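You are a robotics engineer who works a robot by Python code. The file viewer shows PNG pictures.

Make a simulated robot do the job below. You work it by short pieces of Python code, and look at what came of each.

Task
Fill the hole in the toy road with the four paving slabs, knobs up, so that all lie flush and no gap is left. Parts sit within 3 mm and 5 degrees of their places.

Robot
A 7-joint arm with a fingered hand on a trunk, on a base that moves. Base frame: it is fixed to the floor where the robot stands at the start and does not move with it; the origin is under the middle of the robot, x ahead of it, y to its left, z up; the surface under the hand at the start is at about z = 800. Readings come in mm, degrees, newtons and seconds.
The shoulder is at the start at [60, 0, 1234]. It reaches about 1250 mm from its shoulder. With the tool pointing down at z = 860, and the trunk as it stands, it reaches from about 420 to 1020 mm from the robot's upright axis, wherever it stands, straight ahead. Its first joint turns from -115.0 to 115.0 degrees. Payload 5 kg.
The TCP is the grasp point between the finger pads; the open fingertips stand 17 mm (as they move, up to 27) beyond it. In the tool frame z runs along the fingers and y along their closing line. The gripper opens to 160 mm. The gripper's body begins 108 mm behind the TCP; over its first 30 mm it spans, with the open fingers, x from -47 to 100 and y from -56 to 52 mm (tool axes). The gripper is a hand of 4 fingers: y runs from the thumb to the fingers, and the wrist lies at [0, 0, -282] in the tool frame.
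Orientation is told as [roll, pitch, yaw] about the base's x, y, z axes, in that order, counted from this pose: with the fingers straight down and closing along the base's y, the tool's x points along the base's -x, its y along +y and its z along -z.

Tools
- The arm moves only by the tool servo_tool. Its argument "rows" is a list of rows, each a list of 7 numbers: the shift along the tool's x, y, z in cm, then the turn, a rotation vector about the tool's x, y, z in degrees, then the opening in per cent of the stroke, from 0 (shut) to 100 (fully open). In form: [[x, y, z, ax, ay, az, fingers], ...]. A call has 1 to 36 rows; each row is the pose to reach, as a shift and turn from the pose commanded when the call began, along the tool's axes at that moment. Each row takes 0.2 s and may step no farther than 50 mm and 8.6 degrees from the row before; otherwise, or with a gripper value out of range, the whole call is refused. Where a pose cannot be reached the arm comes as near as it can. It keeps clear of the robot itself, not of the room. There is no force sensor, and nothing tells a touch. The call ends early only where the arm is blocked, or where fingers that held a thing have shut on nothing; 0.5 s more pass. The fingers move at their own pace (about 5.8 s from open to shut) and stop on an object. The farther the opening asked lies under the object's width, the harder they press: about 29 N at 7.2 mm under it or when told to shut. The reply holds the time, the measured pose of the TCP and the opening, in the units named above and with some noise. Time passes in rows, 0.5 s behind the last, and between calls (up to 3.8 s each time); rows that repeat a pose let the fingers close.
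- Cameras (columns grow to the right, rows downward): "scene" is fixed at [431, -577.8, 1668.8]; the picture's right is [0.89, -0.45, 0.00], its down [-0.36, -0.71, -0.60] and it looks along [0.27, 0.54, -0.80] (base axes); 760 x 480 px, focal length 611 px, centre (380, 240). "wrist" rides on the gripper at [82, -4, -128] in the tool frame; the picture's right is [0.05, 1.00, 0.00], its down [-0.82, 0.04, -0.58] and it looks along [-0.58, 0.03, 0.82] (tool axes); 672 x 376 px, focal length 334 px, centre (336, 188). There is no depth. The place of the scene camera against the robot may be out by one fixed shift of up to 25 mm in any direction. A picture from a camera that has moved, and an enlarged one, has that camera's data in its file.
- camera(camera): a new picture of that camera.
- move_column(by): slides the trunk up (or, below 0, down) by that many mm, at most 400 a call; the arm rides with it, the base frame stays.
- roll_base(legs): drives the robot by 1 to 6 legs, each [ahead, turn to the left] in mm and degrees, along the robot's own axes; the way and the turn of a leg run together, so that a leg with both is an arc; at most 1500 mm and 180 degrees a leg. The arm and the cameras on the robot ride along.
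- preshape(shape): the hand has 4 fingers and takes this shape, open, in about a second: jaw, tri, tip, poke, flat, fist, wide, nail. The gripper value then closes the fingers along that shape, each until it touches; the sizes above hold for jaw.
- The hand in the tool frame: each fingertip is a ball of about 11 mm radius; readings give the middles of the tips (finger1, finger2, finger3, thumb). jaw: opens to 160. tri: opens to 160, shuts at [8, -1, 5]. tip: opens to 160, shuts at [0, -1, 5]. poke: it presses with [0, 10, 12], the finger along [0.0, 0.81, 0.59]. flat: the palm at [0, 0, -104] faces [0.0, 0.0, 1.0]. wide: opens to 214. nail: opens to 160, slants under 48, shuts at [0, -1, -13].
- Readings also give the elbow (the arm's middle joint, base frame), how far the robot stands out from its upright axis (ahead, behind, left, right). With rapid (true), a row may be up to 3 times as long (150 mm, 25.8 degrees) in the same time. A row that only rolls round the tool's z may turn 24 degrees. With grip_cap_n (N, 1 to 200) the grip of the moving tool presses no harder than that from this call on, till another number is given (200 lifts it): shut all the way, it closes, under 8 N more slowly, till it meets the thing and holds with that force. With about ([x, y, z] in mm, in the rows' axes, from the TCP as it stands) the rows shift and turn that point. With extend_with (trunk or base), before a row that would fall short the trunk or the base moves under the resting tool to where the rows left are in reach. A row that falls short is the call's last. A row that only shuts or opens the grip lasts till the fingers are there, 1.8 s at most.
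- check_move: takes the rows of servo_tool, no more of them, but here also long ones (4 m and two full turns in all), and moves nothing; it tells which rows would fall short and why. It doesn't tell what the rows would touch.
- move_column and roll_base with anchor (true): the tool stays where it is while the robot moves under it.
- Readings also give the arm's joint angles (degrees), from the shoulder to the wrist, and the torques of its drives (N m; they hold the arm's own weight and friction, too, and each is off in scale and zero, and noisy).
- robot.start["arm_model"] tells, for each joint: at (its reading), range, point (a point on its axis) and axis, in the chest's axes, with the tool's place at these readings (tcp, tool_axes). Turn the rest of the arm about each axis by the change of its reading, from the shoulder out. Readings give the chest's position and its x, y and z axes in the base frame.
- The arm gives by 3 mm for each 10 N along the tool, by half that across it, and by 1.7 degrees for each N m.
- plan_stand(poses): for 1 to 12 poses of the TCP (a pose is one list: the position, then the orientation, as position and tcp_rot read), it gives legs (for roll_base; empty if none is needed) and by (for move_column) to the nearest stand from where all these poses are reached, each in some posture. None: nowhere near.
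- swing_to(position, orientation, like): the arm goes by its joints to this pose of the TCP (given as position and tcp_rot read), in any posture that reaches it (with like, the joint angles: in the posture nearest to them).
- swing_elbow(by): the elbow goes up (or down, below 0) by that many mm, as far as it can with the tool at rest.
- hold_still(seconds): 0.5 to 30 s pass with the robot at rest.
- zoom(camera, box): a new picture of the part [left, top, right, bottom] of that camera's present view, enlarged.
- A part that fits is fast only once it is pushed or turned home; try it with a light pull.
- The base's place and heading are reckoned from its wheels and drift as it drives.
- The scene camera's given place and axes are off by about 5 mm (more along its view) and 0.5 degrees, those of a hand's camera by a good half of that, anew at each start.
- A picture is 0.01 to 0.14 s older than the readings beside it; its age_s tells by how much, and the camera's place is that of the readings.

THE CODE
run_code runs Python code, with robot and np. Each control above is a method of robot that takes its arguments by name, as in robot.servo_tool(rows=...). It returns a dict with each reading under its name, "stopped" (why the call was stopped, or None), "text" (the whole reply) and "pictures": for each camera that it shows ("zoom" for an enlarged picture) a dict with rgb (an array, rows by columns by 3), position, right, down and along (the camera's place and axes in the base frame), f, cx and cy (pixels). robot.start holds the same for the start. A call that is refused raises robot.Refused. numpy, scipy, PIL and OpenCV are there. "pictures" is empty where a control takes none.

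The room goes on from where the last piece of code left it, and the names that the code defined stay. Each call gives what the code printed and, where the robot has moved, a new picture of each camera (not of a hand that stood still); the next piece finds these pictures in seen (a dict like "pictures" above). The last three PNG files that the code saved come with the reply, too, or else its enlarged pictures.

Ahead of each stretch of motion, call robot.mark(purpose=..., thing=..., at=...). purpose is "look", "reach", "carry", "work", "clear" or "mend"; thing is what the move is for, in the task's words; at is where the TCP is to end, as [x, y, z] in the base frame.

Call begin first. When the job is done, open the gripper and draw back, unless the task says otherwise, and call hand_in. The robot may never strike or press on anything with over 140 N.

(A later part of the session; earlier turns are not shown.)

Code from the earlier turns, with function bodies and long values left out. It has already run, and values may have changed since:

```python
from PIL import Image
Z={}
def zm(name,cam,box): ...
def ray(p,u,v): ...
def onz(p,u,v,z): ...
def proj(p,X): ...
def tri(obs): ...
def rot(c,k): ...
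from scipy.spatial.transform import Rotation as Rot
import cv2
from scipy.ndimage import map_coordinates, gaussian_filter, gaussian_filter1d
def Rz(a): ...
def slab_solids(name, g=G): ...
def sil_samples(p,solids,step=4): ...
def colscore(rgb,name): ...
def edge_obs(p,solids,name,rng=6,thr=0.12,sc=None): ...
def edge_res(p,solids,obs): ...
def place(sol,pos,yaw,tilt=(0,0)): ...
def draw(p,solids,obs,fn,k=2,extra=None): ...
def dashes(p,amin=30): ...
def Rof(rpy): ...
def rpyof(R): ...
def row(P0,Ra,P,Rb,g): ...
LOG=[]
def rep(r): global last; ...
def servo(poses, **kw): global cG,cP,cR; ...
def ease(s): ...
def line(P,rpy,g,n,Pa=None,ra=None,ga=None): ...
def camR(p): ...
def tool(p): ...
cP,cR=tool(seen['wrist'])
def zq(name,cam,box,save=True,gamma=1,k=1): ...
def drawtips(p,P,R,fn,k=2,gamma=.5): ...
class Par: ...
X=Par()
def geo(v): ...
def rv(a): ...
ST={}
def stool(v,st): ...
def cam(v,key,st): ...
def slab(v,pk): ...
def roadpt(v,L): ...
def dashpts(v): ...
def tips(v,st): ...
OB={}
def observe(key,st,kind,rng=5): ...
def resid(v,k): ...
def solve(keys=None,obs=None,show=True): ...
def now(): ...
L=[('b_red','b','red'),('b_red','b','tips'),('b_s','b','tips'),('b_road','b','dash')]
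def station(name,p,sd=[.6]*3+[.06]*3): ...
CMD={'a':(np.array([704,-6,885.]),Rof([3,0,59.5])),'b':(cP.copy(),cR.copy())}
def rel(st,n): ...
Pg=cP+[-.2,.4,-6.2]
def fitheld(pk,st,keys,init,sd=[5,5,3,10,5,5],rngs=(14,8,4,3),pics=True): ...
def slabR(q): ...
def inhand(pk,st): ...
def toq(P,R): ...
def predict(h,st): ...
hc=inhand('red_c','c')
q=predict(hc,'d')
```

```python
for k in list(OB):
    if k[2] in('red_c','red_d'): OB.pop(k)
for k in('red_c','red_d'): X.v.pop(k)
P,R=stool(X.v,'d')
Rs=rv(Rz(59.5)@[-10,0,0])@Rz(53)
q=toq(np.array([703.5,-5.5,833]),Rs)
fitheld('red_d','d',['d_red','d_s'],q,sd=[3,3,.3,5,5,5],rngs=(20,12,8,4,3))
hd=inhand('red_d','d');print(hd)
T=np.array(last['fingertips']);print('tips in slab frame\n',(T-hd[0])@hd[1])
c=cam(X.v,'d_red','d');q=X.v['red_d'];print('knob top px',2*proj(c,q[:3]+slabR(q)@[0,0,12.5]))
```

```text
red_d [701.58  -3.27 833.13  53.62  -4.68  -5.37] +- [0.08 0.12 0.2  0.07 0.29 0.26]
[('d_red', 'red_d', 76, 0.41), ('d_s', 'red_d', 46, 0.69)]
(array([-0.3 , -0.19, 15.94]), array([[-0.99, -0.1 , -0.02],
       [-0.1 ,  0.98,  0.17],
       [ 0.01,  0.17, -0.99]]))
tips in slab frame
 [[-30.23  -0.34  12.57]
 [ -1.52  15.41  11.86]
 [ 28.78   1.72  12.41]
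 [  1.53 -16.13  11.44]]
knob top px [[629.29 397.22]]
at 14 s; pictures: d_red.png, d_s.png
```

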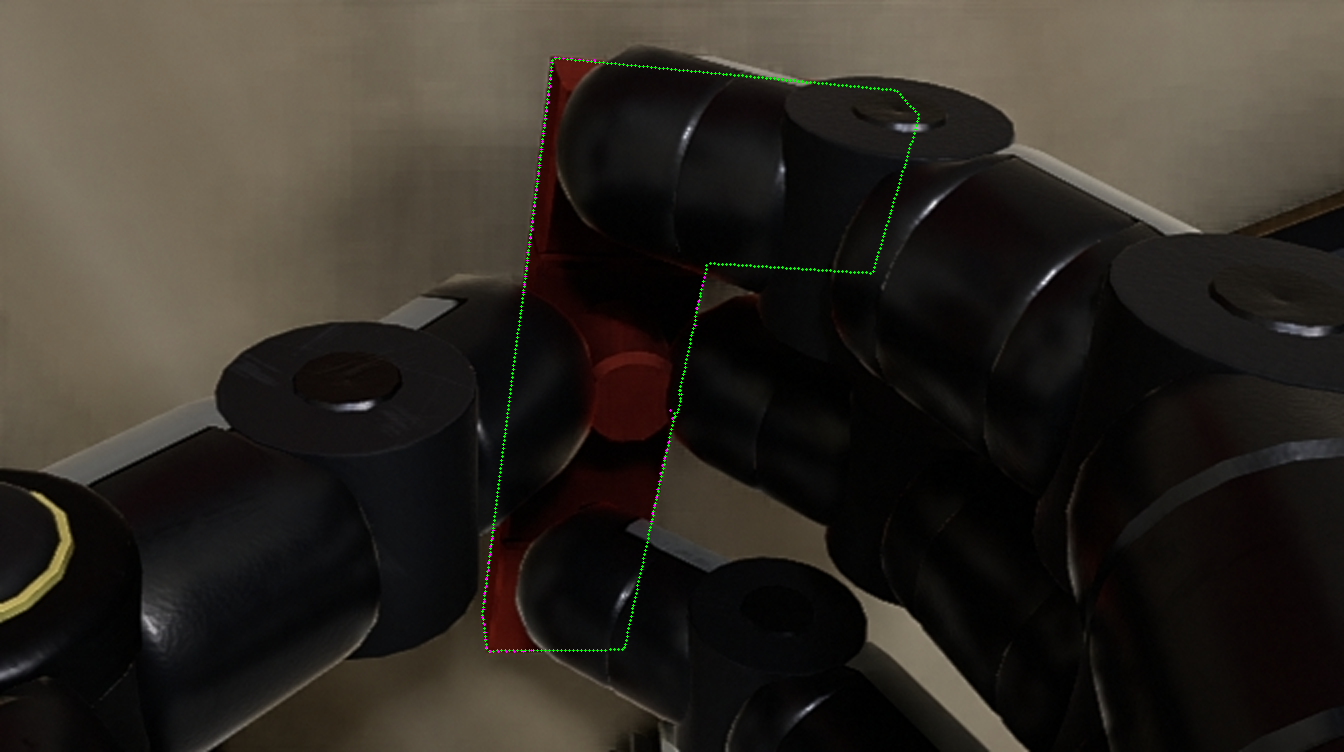

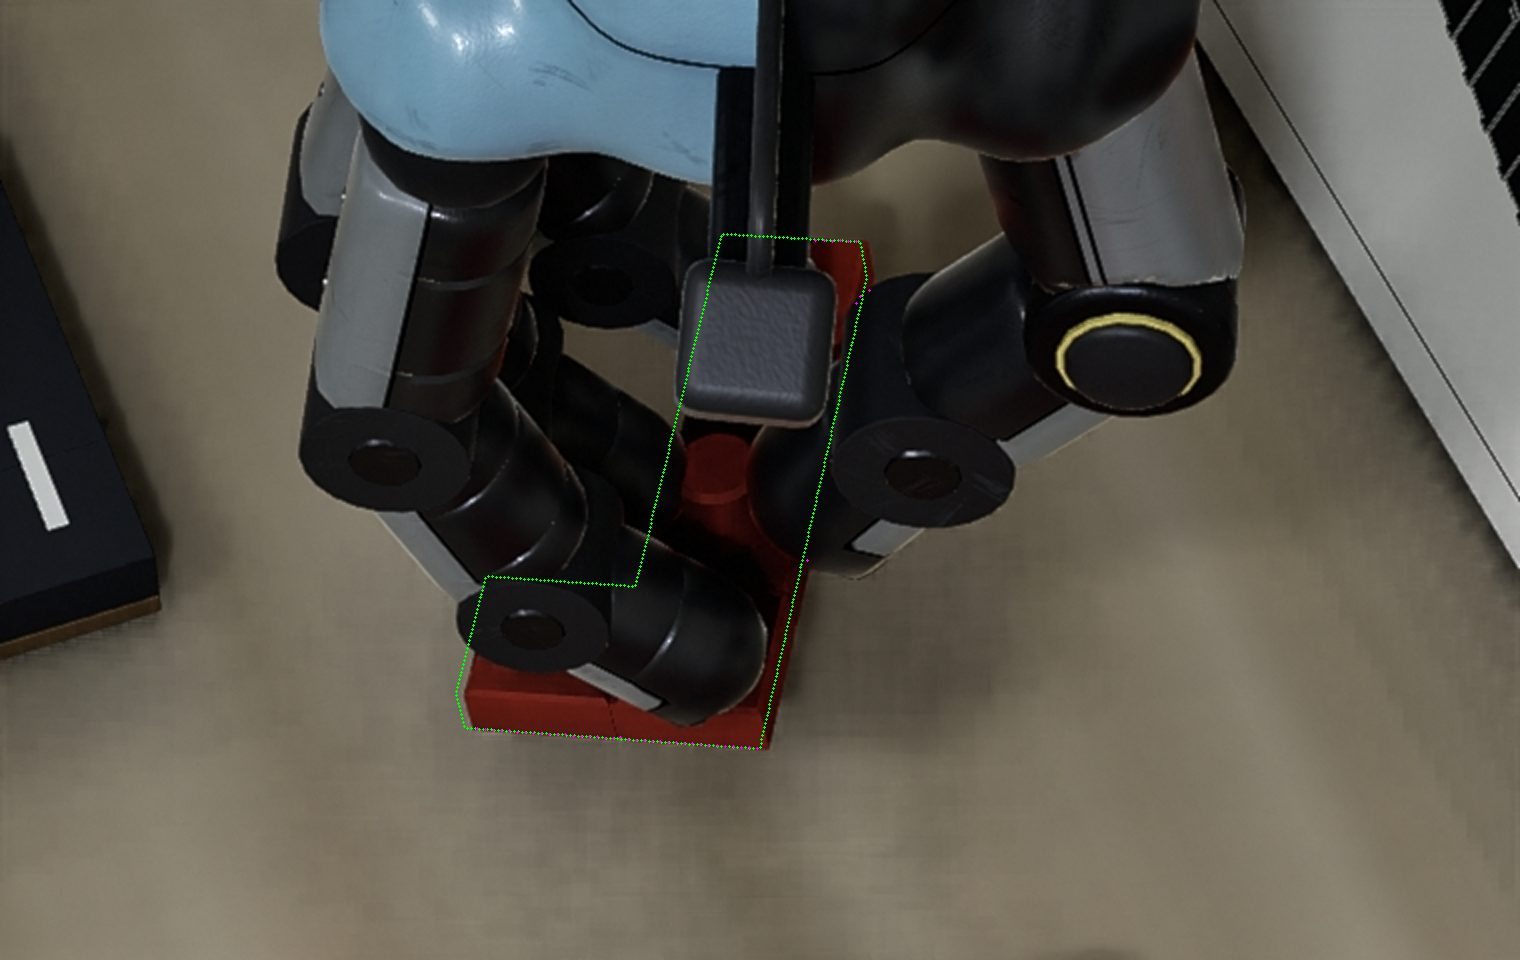

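```python
SOL={'red':(3,0,5),'blue':(3,2,5),'yellow':(1,1,0),'grey':(3,1,2)}
def goal(n,dz=0,d=(0,0)):
    k,i,j=SOL[n];P=roadpt(X.v,[(i-1)*22+d[0],(j-3)*22+d[1],0])[0];P[2]=X.v['zt'][0]+12.2+dz
    return P,Rz(X.v['road'][2]+90*k)
def handfor(h,Pg,Rg):
    R=Rg@h[1].T;return Pg-R@h[0],R
def trap(n,a=3):
    w=np.minimum(1,np.minimum(np.arange(1,n+1),np.arange(n,0,-1))/(a+.5));return np.cumsum(w)/w.sum()
def path(vias,g,vmax=40,wmax=7.5,nmin=4,rad=40,a=3):
    # vias: [x,y,z,roll,pitch,yaw]; corners are rounded
    r0=rpyof(cR);r0[2]=YAW[0];Q=np.array([[*cP,*r0]]+[list(v) for v in vias],float);YAW[0]=Q[-1,5]
    pts=[Q[0]]
    for i in range(1,len(Q)-1):
        A,B,C=Q[i-1:i+2];fa=min(rad/np.linalg.norm((A-B)[:3]),.5);fc=min(rad/np.linalg.norm((C-B)[:3]),.5)
        A=B+(A-B)*fa;C=B+(C-B)*fc
        pts+=[(1-s)**2*A+2*s*(1-s)*B+s*s*C for s in np.linspace(0,1,12)]
    pts=np.array(pts+[Q[-1]]);d=np.diff(pts,axis=0)
    c=np.concatenate([[0],np.cumsum(np.maximum(np.linalg.norm(d[:,:3],axis=1)/vmax,np.linalg.norm(d[:,3:],axis=1)/wmax)+1e-9)])
    n=max(nmin,int(np.ceil(c[-1]+a-.4)));out=[]
    for s in trap(n,a):
        q=np.array([np.interp(s*c[-1],c,pts[:,k]) for k in range(6)]);out.append((q[:3],Rof(q[3:]),g))
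    return out
YAW=[59.6]
def fitheld(pk,st,keys,init,sd=[5,5,3,10,5,5],rngs=(14,8,4,3),pics=True,dash=()):
    X.v.pop(pk,None);X.add(pk,init,sd);L=[(k,st,pk) for k in keys];D=[(k,st,'dash') for k in dash]
    for rng in rngs:
        for k in L+D: observe(*k,rng)
        solve([pk,'st_'+st],L+D,show=rng==rngs[-1])
    if pics:
        for k in L: draw(cam(X.v,k[0],st),slab(X.v,pk),OB[k],k[0]+'.png',extra=holepts())
def holepts():
    out=[]
    for (x0,x1,y0,y1) in[(-33.5,33.5,-77.5,77.5),(-10.5,10.5,11.5,32.5)]:
        out+=[(x,y,-.5) for x in(x0,x1) for y in np.arange(y0,y1,1.5)]+[(x,y,-.5) for y in(y0,y1) for x in np.arange(x0,x1,1.5)]
    return roadpt(X.v,out)
for k in list(OB):
    if k[2]=='red_d': OB.pop(k)
Ph,Rh=handfor(hd,*goal('red',9+8));e=rpyof(Rh);print(Ph,e)
ps=path([[690,14,872,4,0,48],[Ph[0]+8,Ph[1]-12,872,e[0],e[1],e[2]+8],[*Ph,*e]],0);print(len(ps))
servo(ps);now()
zq('e_w','wrist',[200,50,480,270],False);zq('e_s','scene',[200,150,327,230],False);zq('e_w2','wrist',[150,0,600,376],False)
station('e',Z['e_w']);q=predict(hd,'e');print('pred',q)
fitheld('red_e','e',['e_w','e_s'],q,dash=['e_w','e_w2'])
print('goal',toq(*goal('red')),inhand('red_e','e'))
```

```text
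[563.73 191.92 847.05] [  9.83  -1.38 -89.47]
23
stop None t 19.2 pos [562.1, 192.3, 847.2] rot [9.9, -1.5, -89.4] w 0.4 
 tips [[29.6, 2.5, 3.9], [0.2, 15.3, 6.9], [-29.4, -2.3, 3.1], [-0.1, -14.3, 4.1]] 
 q [-32.0, 41.9, -6.8, 132.1, 32.4, -2.4, -6.0] tq [-2.56, -32.22, -4.35, -3.18, 0.15, 0.0, -0.25] chest [42.1, 0.5, 1233.4]
 cmd [563.73 191.92 847.05] [  9.83  -1.38 -89.47]
 tool [563.78 190.46 846.51] [  9.77  -1.52 -89.45] err [ 0.05 -1.46 -0.55] [-0.06 -0.14  0.02]
pred [565.88 190.95 831.23 -95.1   -0.13  -0.01]
red_e [567.75 190.76 831.04 -93.42   1.79   4.16] +- [0.12 0.16 0.19 0.09 0.26 0.96]
st_e [ 1.78  0.1   0.49 -0.04  0.02  0.14] +- [0.09 0.1  0.13 0.05 0.05 0.05]
[('e_w', 'red_e', 51, 1.15), ('e_s', 'red_e', 87, 1.11), ('e_w', 'dash', 2, 2.45), ('e_w2', 'dash', 2, 2.12)]
goal [566.27 191.26 814.33 -95.15   0.     0.  ] (array([-0.58, -0.21, 16.63]), array([[-1.  , -0.07, -0.06],
       [-0.08,  0.97,  0.24],
       [ 0.04,  0.24, -0.97]]))
at 19 s; pictures: scene, wrist, e_w.png, e_s.png
```

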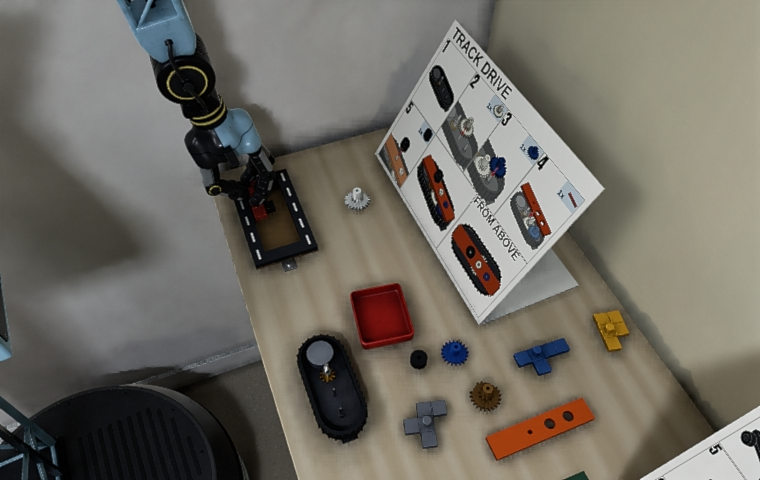

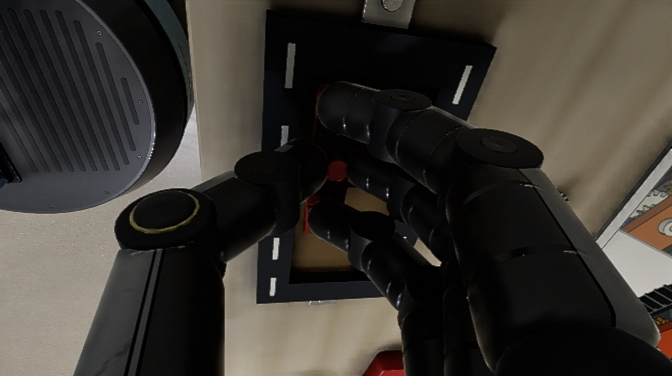

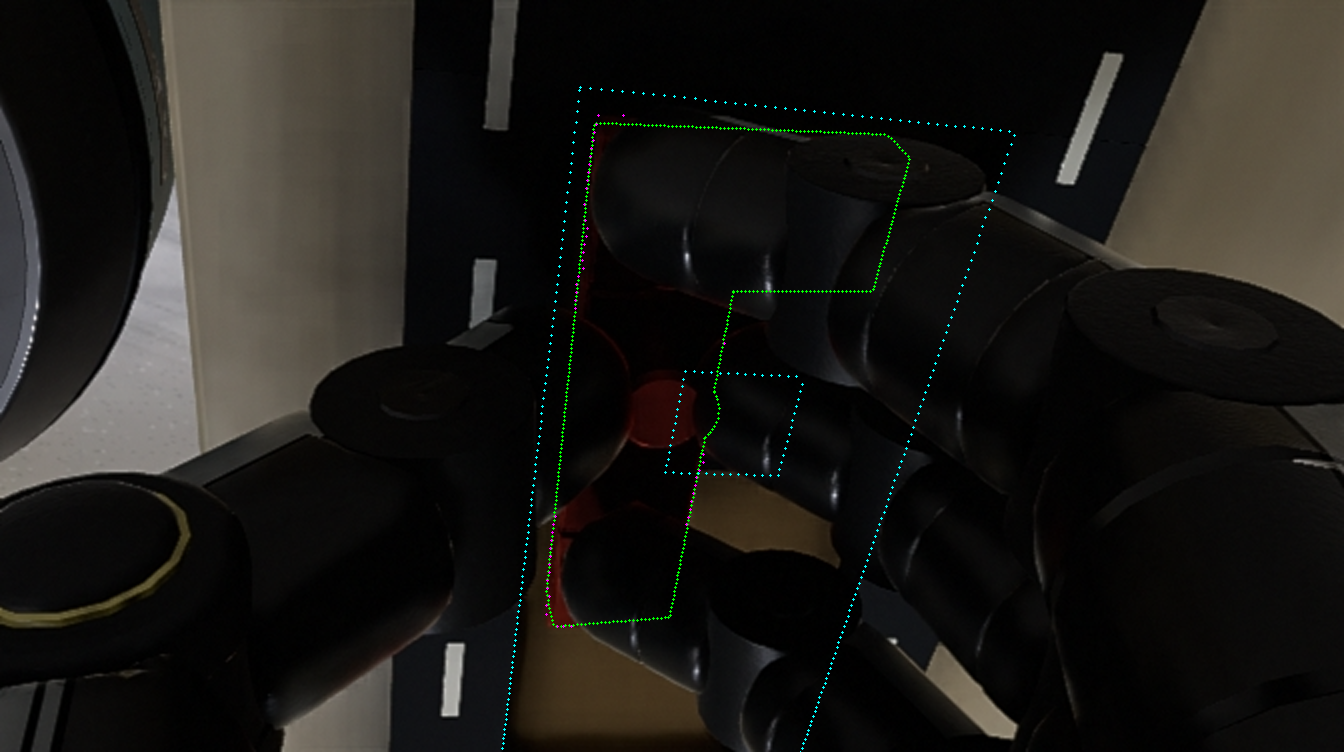

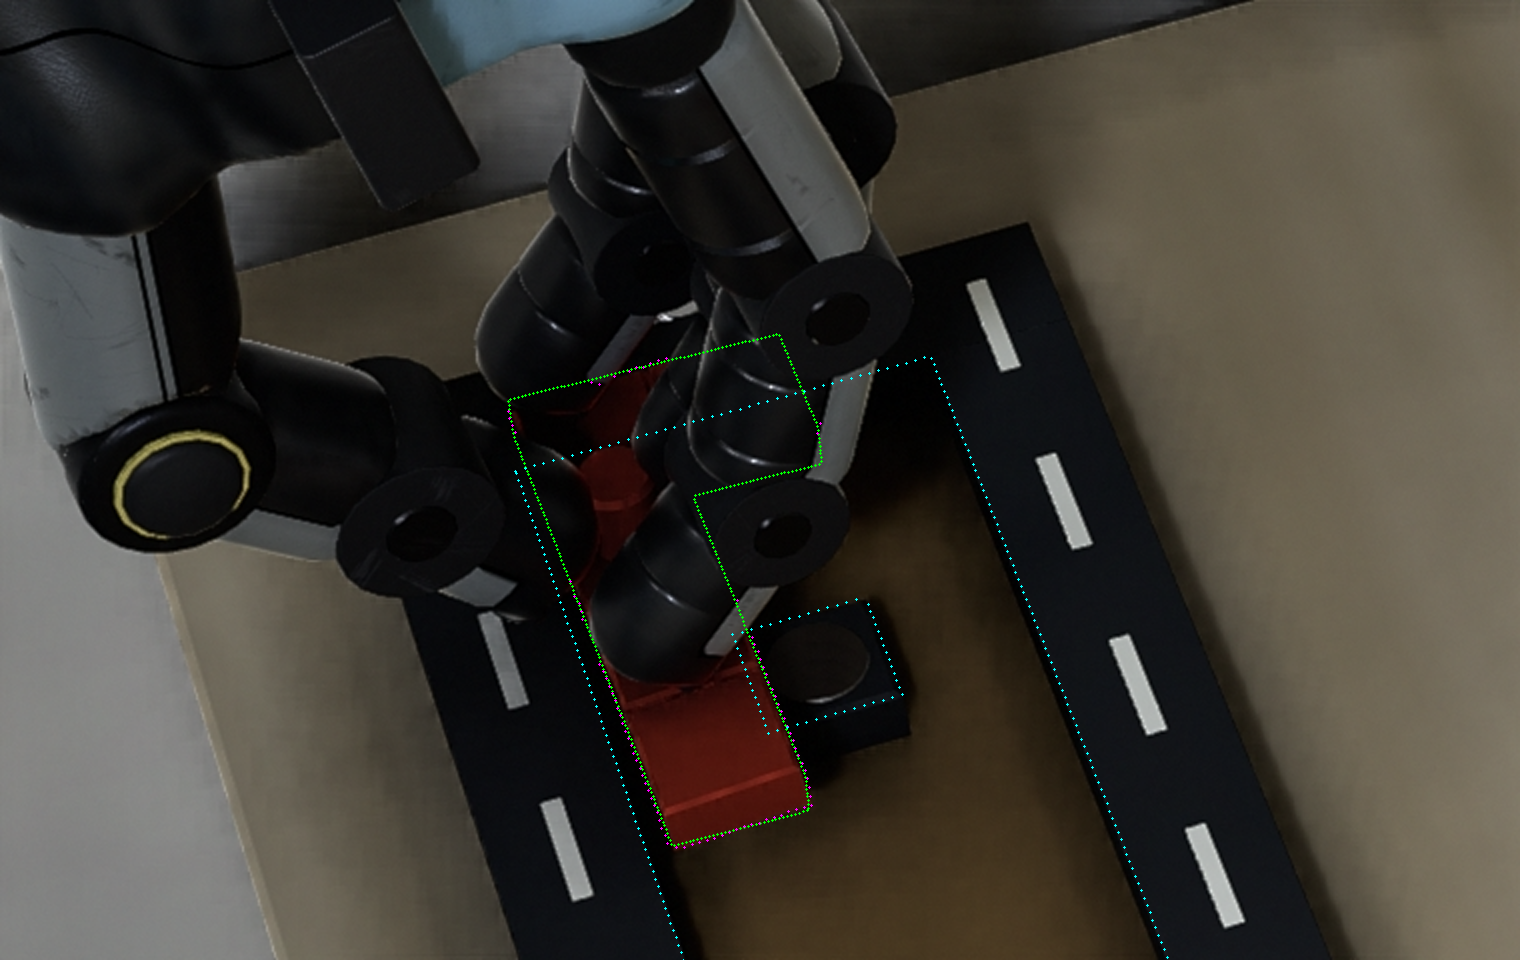

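```python
def zavg(name,cam_,box,n=4,gamma=.45,k=2,save=True):
    ps=[zq(name,cam_,box,False) for _ in range(n)];p=ps[-1]
    A=np.mean([q['rgb'].astype(float) for q in ps],0);d=np.abs(ps[0]['rgb'].astype(float)-p['rgb']).mean()
    p['rgb']=np.round(A).astype(np.uint8)
    if save: Image.fromarray(cv2.resize(((A/255.)**gamma*255).astype(np.uint8),None,fx=k,fy=k,interpolation=cv2.INTER_CUBIC)).save(name+'.png')
    return d
print(zavg('e_w','wrist',[250,75,430,245]),zavg('e_s','scene',[200,150,327,230]),zavg('e_w2','wrist',[200,20,550,320]))
```

```text
1.7912906851570416 0.8350950292397661 0.8446998480243161
at 19 s; pictures: e_w.png, e_s.png, e_w2.png
```

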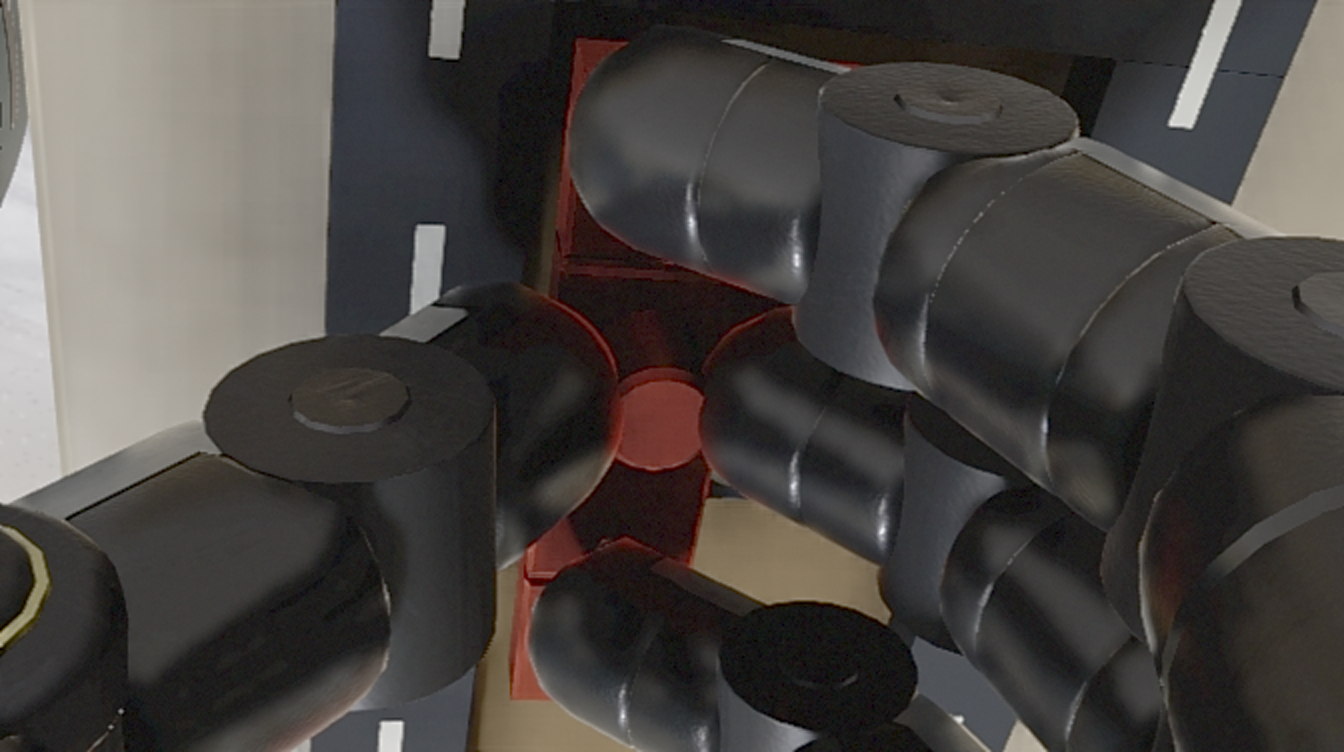

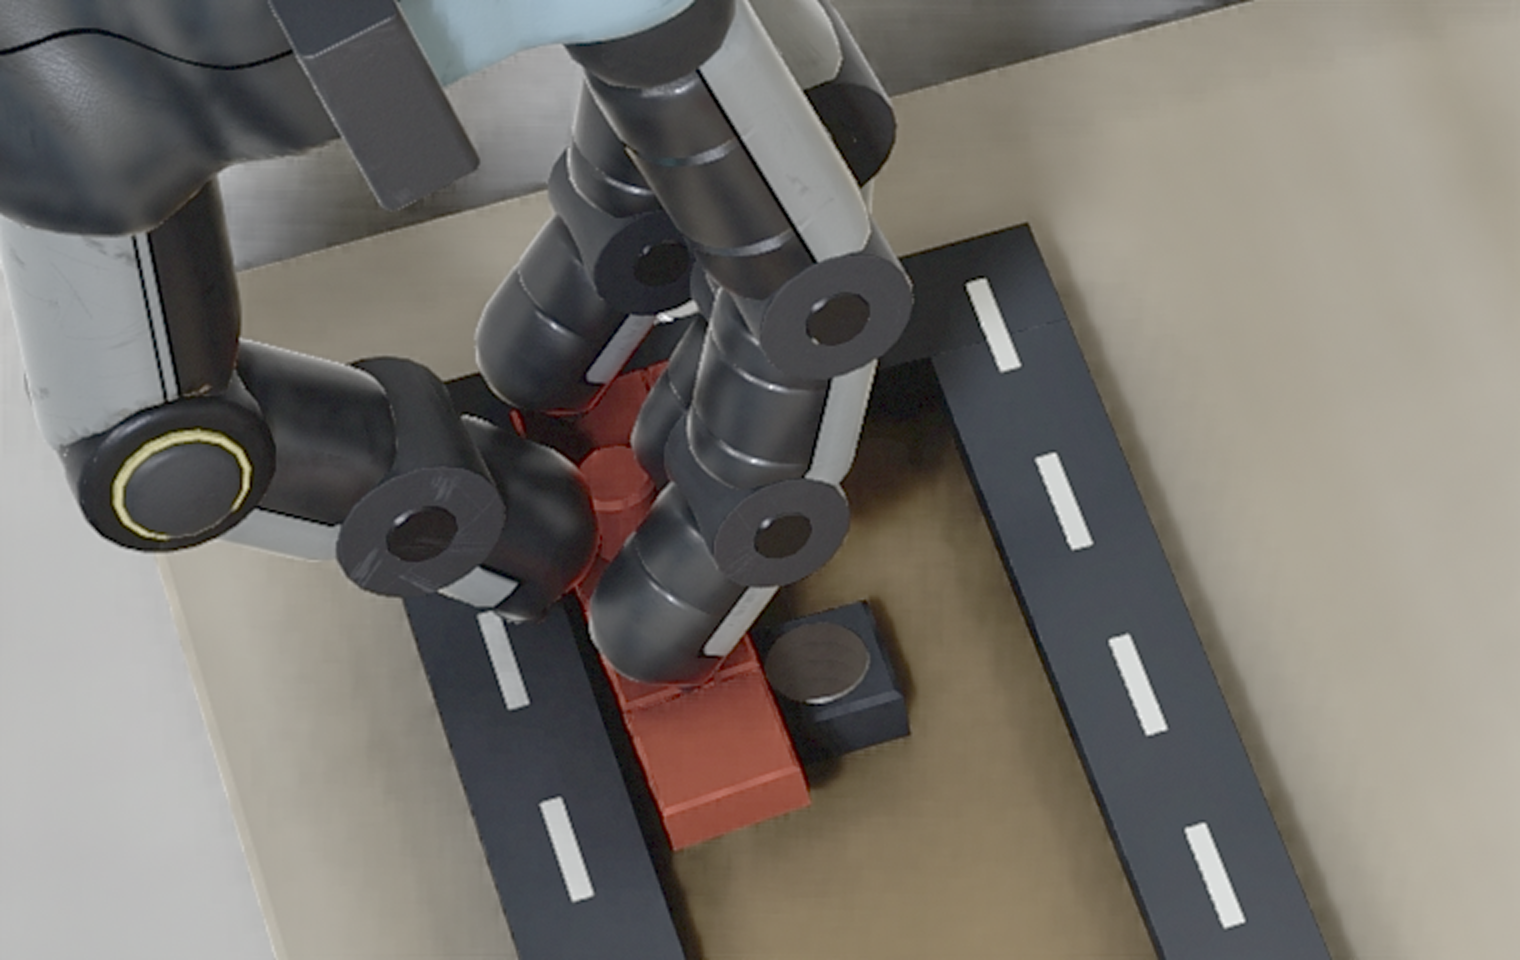

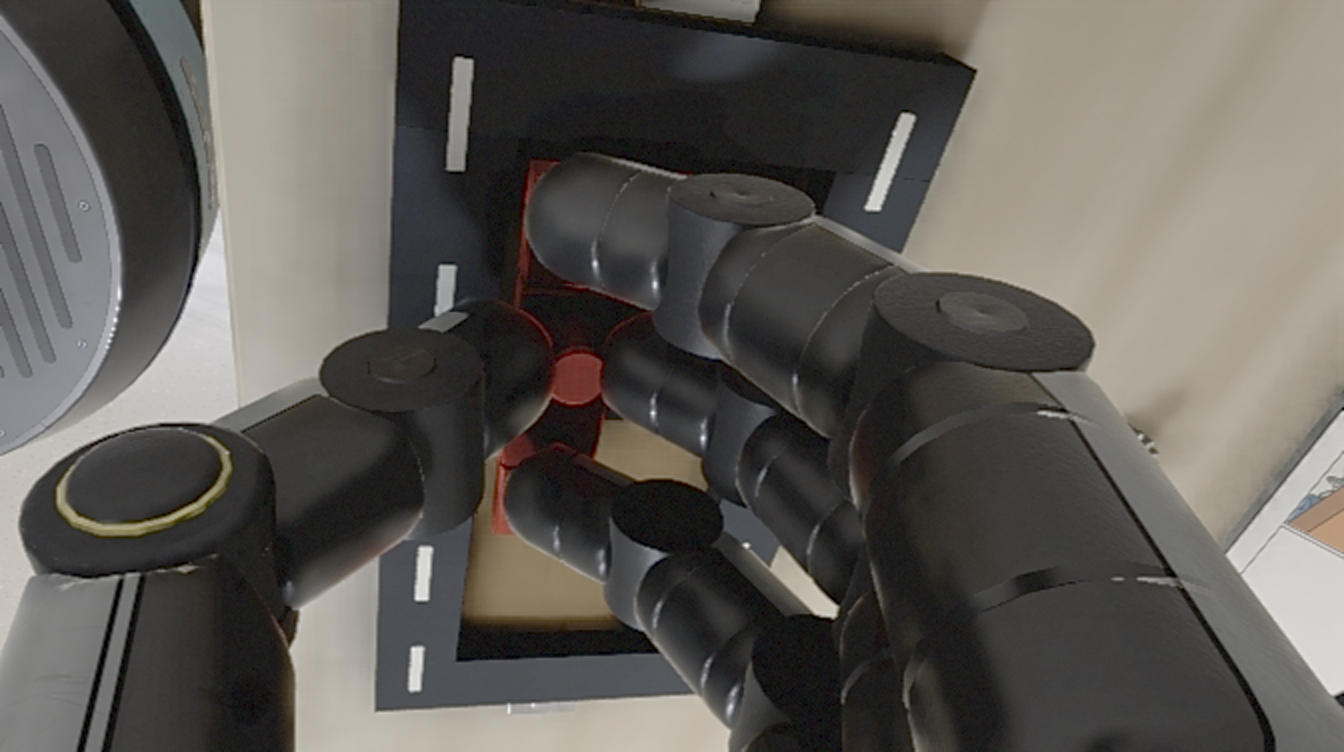

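```python
def colscore(rgb,name):
    f=gaussian_filter(rgb.astype(float),(0.6,0.6,0));R_,G_,B_=f[...,0],f[...,1],f[...,2];s=R_+G_+B_+25
    l={'red':R_-1.6*G_,'blue':B_-1.5*R_,'yellow':G_-2*B_,'grey':3*(B_-R_),'white':(R_+G_+B_)/3}[name]
    return (l/s if name!='white' else np.log(l+20)/5),l
def edge_obs(p,solids,name,rng=6,thr=0.12,sc=None):
    sc,lin=colscore(p['rgb'],name) if sc is None else sc;Hh,Ww=sc.shape;obs=[]
    ts=np.arange(-rng-3,rng+3.01,0.25);f=gaussian_filter(p['rgb'].astype(float),(.6,.6,0))
    for k,i,j,s,x,n in sil_samples(p,solids):
        q=x+ts[:,None]*n
        if q.min()<1 or q[:,0].max()>Ww-2 or q[:,1].max()>Hh-2: continue
        co=[q[:,1]-.5,q[:,0]-.5];v=map_coordinates(sc,co,order=1)
        d=-gaussian_filter1d(v,3,order=1);m=12+np.argmax(d[12:-12])
        if m in(12,len(ts)-13) or v[m-10]-v[m+10]<thr: continue
        C=np.stack([map_coordinates(f[...,c],co,order=1) for c in range(3)],1)
        w=C@(C[m-12]-C[m+12]);d=-gaussian_filter1d(w,3,order=1);m=m-7+np.argmax(d[m-7:m+8])
        obs.append((k,i,j,s,q[m],n))
    return obs
X.add('ds',[1.75,10],[.5,.5])
def dashsol(v):
    a,b=v['ds'];return [roadpt(v,np.array([(-a,-b,0),(a,-b,0),(a,b,0),(-a,b,0)])+[i*v['rg'][0],j*v['rg'][1],0]) for i in(-1,1) for j in range(-2,3)]
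_obs,_res=observe,resid
def observe(key,st,kind,rng=5):
    if kind=='dash':
        c=cam(X.v,key,st);OB[key,st,kind]=edge_obs(c,dashsol(X.v),'white',rng);return
    if kind.startswith('knob:'): return
    return _obs(key,st,kind,rng)
def slabpose(v,pk):
    q=v[pk]
    return (np.array([q[0],q[1],v['zt'][0]+v['geo'][2]]),Rz(q[2])) if len(q)==3 else (q[:3],slabR(q))
def resid(v,k):
    key,st,kind=k
    if kind=='dash': return edge_res(cam(v,key,st),dashsol(v),OB[k])
    if kind.startswith('knob:'):
        P,R=slabpose(v,kind[5:]);return (proj(cam(v,key,st),P+R[:,2]*v['geo'][4])[0]-OB[k][0])/.5
    return _res(v,k)
for key,st,pk,q in[('b_red','b','red',(605,372)),('a_tips','a','red',(643,211)),('b_s','b','red',(734,502)),('e_w','e','red_e',(659,425)),('e_s','e','red_e',(612,474))]:
    OB[key,st,'knob:'+pk]=[np.array(q)/2]
X.sd['st_e']=np.array([.8]*3+[.1]*3);X.sd['red_e']=np.array([5,5,3,10,5,5.])
for k in list(OB): observe(*k,4)
observe('e_s','e','dash',4);observe('e_w2','e','red_e',4);observe('b_road','b','dash',4)
Le=[k for k in OB if k[1]=='e']
for rng in(8,5,3):
    for k in Le: observe(*k,rng)
    solve(['red_e','st_e'],Le,show=False)
for k in list(OB):
    if k[0] in('w_grey','r_red','road'): OB.pop(k)
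KEYS=['sc','wc','zt','geo','rg','ds','rb','road','fs','red','blue','yellow','grey','st_0','st_a','tp_a','st_b','tp_b','st_e','red_e']
solve(KEYS)
for k in Le: observe(*k,3)
solve(['red_e','st_e'],Le)
for k in('e_w','e_s'): draw(cam(X.v,k,'e'),slab(X.v,'red_e')+dashsol(X.v),OB[k,'e','red_e']+OB[k,'e','dash'],k+'.png',extra=holepts())
he=inhand('red_e','e');print('goal',toq(*goal('red')),he);T=np.array(last['fingertips']);print('tips in slab frame\n',(T-he[0])@he[1])
```

```text
sc [12.68  5.43  6.86 -0.34 -0.    0.29] +- [1.96 1.76 1.92 0.05 0.04 0.16]
wc [ 0.64  0.14 -1.56  0.04  0.28 -0.14] +- [0.4  0.36 0.55 0.06 0.07 0.16]
zt [802.] +- [0.55]
geo [22.02  0.52  8.87  6.36 13.86  0.91] +- [0.04 0.01 0.18 0.11 0.2  0.17]
rg [44.52 39.95 12.55] +- [0.07 0.07 0.19]
ds [ 1.65 10.15] +- [0.01 0.03]
rb [10.75] +- [0.16]
road [583.71 145.6   -5.05] +- [0.46 0.46 0.16]
fs [0. 0.] +- [0. 0.]
red [702.35  -4.36  59.64] +- [0.39 0.39 0.16]
blue [ 853.47 -295.9    -7.57] +- [1.07 0.86 0.17]
yellow [ 978.78 -313.66  -16.2 ] +- [1.19 1.14 0.18]
grey [ 647.84 -317.81  -19.56] +- [1.1  0.69 0.17]
st_0 [ 0.25  1.7   0.11 -0.04 -0.06 -0.05] +- [0.49 0.49 0.4  0.07 0.07 0.05]
st_a [ 0.12 -0.1  -0.45 -0.01  0.   -0.02] +- [0.33 0.34 0.31 0.05 0.05 0.04]
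tp_a [ 26.18  26.28  26.35 -27.37   6.23   3.94] +- [0.24 0.21 0.22 0.31 0.24 0.39]
st_b [-0.59  0.1   0.39  0.01  0.01 -0.02] +- [0.33 0.34 0.32 0.06 0.05 0.05]
tp_b [ 22.05  21.89  22.08 -23.76   5.8    3.85] +- [0.34 0.22 0.22 0.31 0.24 0.45]
st_e [ 1.11 -0.47  0.01  0.02 -0.02  0.15] +- [0.58 0.62 0.35 0.08 0.08 0.05]
red_e [566.72 190.47 830.41 -93.79  -0.18  -2.71] +- [0.55 0.52 0.59 0.17 0.13 0.26]
[('red', 'red', 201, 0.39), ('blue', 'blue', 245, 0.4), ('yellow', 'yellow', 198, 0.33), ('grey', 'grey', 271, 0.83), ('road1', 'dash', 222, 0.14), ('road2', 'dash', 200, 0.14), ('w_road', 'dash', 145, 0.17), ('w_red', 'red', 227, 0.48), ('a_red', 'red', 226, 0.32), ('a_road', 'dash', 90, 0.32), ('a_tips', 'tips', 58, 0.33), ('a_s', 'tips', 61, 0.31), ('a_s', 'red', 201, 0.32), ('b_red', 'red', 183, 0.59), ('b_red', 'tips', 33, 0.29), ('b_s', 'tips', 27, 0.36), ('b_road', 'dash', 7, 0.14), ('b_s', 'red', 128, 0.5), ('e_w', 'red_e', 81, 0.98), ('e_s', 'red_e', 85, 0.67), ('e_w', 'dash', 92, 0.4), ('e_w2', 'dash', 110, 0.35), ('b_red', 'knob:red', 1, 0.66), ('a_tips', 'knob:red', 1, 1.43), ('b_s', 'knob:red', 1, 1.43), ('e_w', 'knob:red_e', 1, 0.65), ('e_s', 'knob:red_e', 1, 0.63), ('e_s', 'dash', 186, 0.3), ('e_w2', 'red_e', 40, 1.26)]
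red_e [566.73 190.5  830.42 -93.78  -0.13  -2.64] +- [0.05 0.06 0.09 0.05 0.13 0.27]
st_e [ 1.11 -0.48 -0.01  0.02 -0.03  0.15] +- [0.05 0.08 0.11 0.07 0.07 0.03]
[('e_w', 'red_e', 83, 1.08), ('e_s', 'red_e', 87, 0.69), ('e_w', 'dash', 93, 0.48), ('e_w2', 'dash', 113, 0.4), ('e_w', 'knob:red_e', 1, 0.84), ('e_s', 'knob:red_e', 1, 0.67), ('e_s', 'dash', 186, 0.29), ('e_w2', 'red_e', 41, 1.2)]
goal [565.67 191.36 814.2  -95.05   0.     0.  ] (array([-0.27, -0.59, 16.68]), array([[-1.  , -0.08, -0.02],
       [-0.08,  0.99,  0.13],
       [ 0.01,  0.13, -0.99]]))
tips in slab frame
 [[-30.18  -0.95  12.37]
 [ -1.89  14.43  11.69]
 [ 29.    -1.1   13.93]
 [  0.8  -15.17  10.75]]
at 19 s; pictures: e_w.png, e_s.png
```

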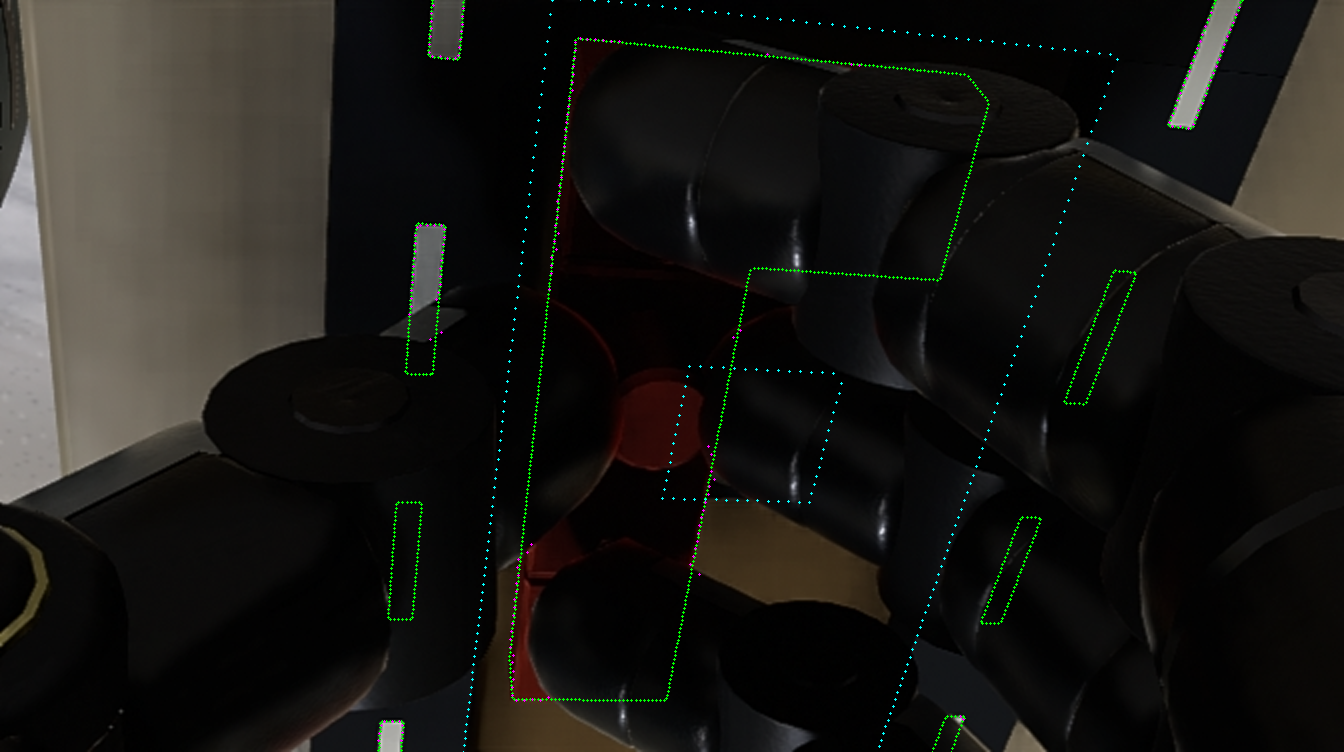

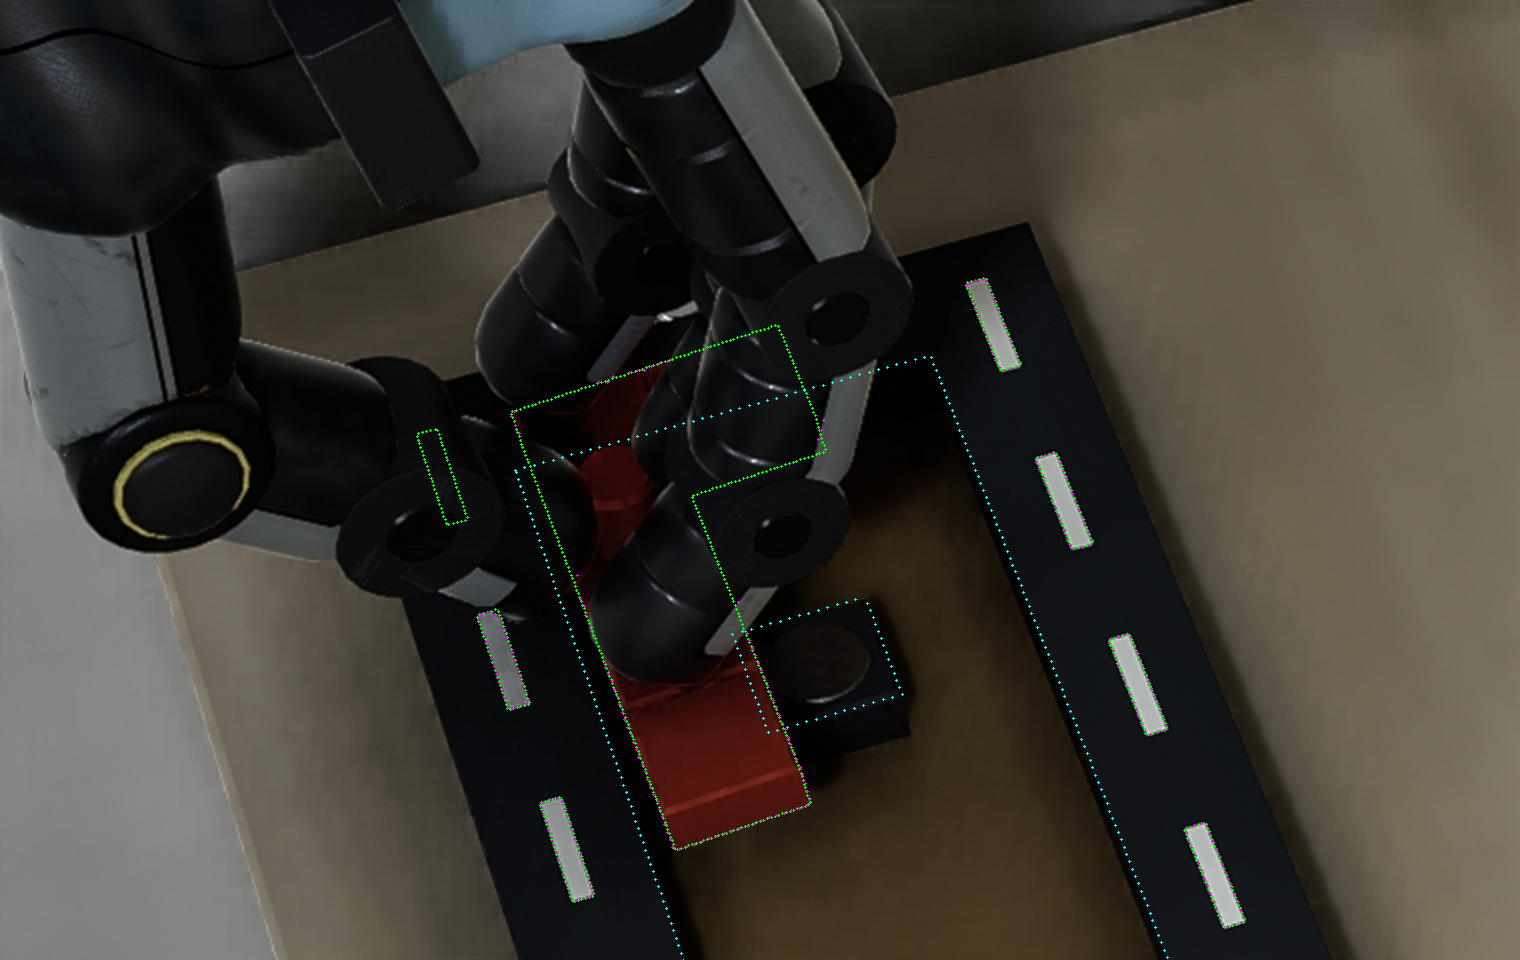

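```python
def cmdfor(pk,st,Pg,Rg):
    # commanded pose that brings the slab measured at st to (Pg,Rg)
    Ph,Rh=handfor(inhand(pk,st),Pg,Rg);P,R=stool(X.v,st);c0,r0=CMD[st]
    return c0+Ph-P,Rh@R.T@r0
ps=[(*cmdfor('red_e','e',*goal('red',dz)),0) for dz in(14,12,10.5,8.5,6,3,.5)]
print(ps[0][0],rpyof(ps[0][1]),ps[-1][0])
servo(ps);now()
zavg('f_w','wrist',[250,75,430,245]),zavg('f_s','scene',[200,150,327,230]),zavg('f_w2','wrist',[200,20,550,320],save=False)
station('f',Z['f_w'],[.8]*3+[.1]*3);X.v['st_f']=X.v['st_e'].copy();q=predict(he,'f');print('pred',q)
fitheld('red_f','f',['f_w','f_s'],q,rngs=(8,5,3),dash=['f_w','f_w2'],pics=False)
print('goal',toq(*goal('red')))
```

```text
[563.45 192.78 844.93] [  7.19  -1.22 -90.68] [563.45 192.78 831.43]
stop None t 20.8 pos [561.7, 193.0, 834.5] rot [7.2, -1.1, -90.7] w 0.5 
 tips [[30.1, 1.0, 2.4], [0.2, 15.3, 6.9], [-29.4, -2.3, 3.1], [0.1, -13.8, 3.8]] 
 q [-31.1, 43.6, -6.5, 130.3, 32.7, 0.4, -5.6] tq [-1.96, -28.03, -3.98, -4.05, 0.03, -0.41, -0.22] chest [42.8, -0.2, 1234.4]
 cmd [563.45 192.78 831.43] [  7.19  -1.22 -90.68]
 tool [561.52 192.56 834.81] [  7.16  -1.01 -90.62] err [-1.93 -0.22  3.38] [-0.03  0.21  0.06]
pred [565.14 191.72 816.41 -95.08   0.29   0.01]
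red_f [565.15 191.82 818.9  -95.2   -1.07  -1.66] +- [0.08 0.1  0.13 0.1  0.16 0.49]
st_f [ 0.82  0.18  2.32  0.   -0.06 -0.05] +- [0.04 0.08 0.12 0.08 0.08 0.04]
[('f_w', 'red_f', 47, 1.12), ('f_s', 'red_f', 86, 0.99), ('f_w', 'dash', 84, 0.29), ('f_w2', 'dash', 103, 0.59)]
goal [565.67 191.36 814.2  -95.05   0.     0.  ]
at 21 s; pictures: scene, wrist, f_w.png, f_s.png
```

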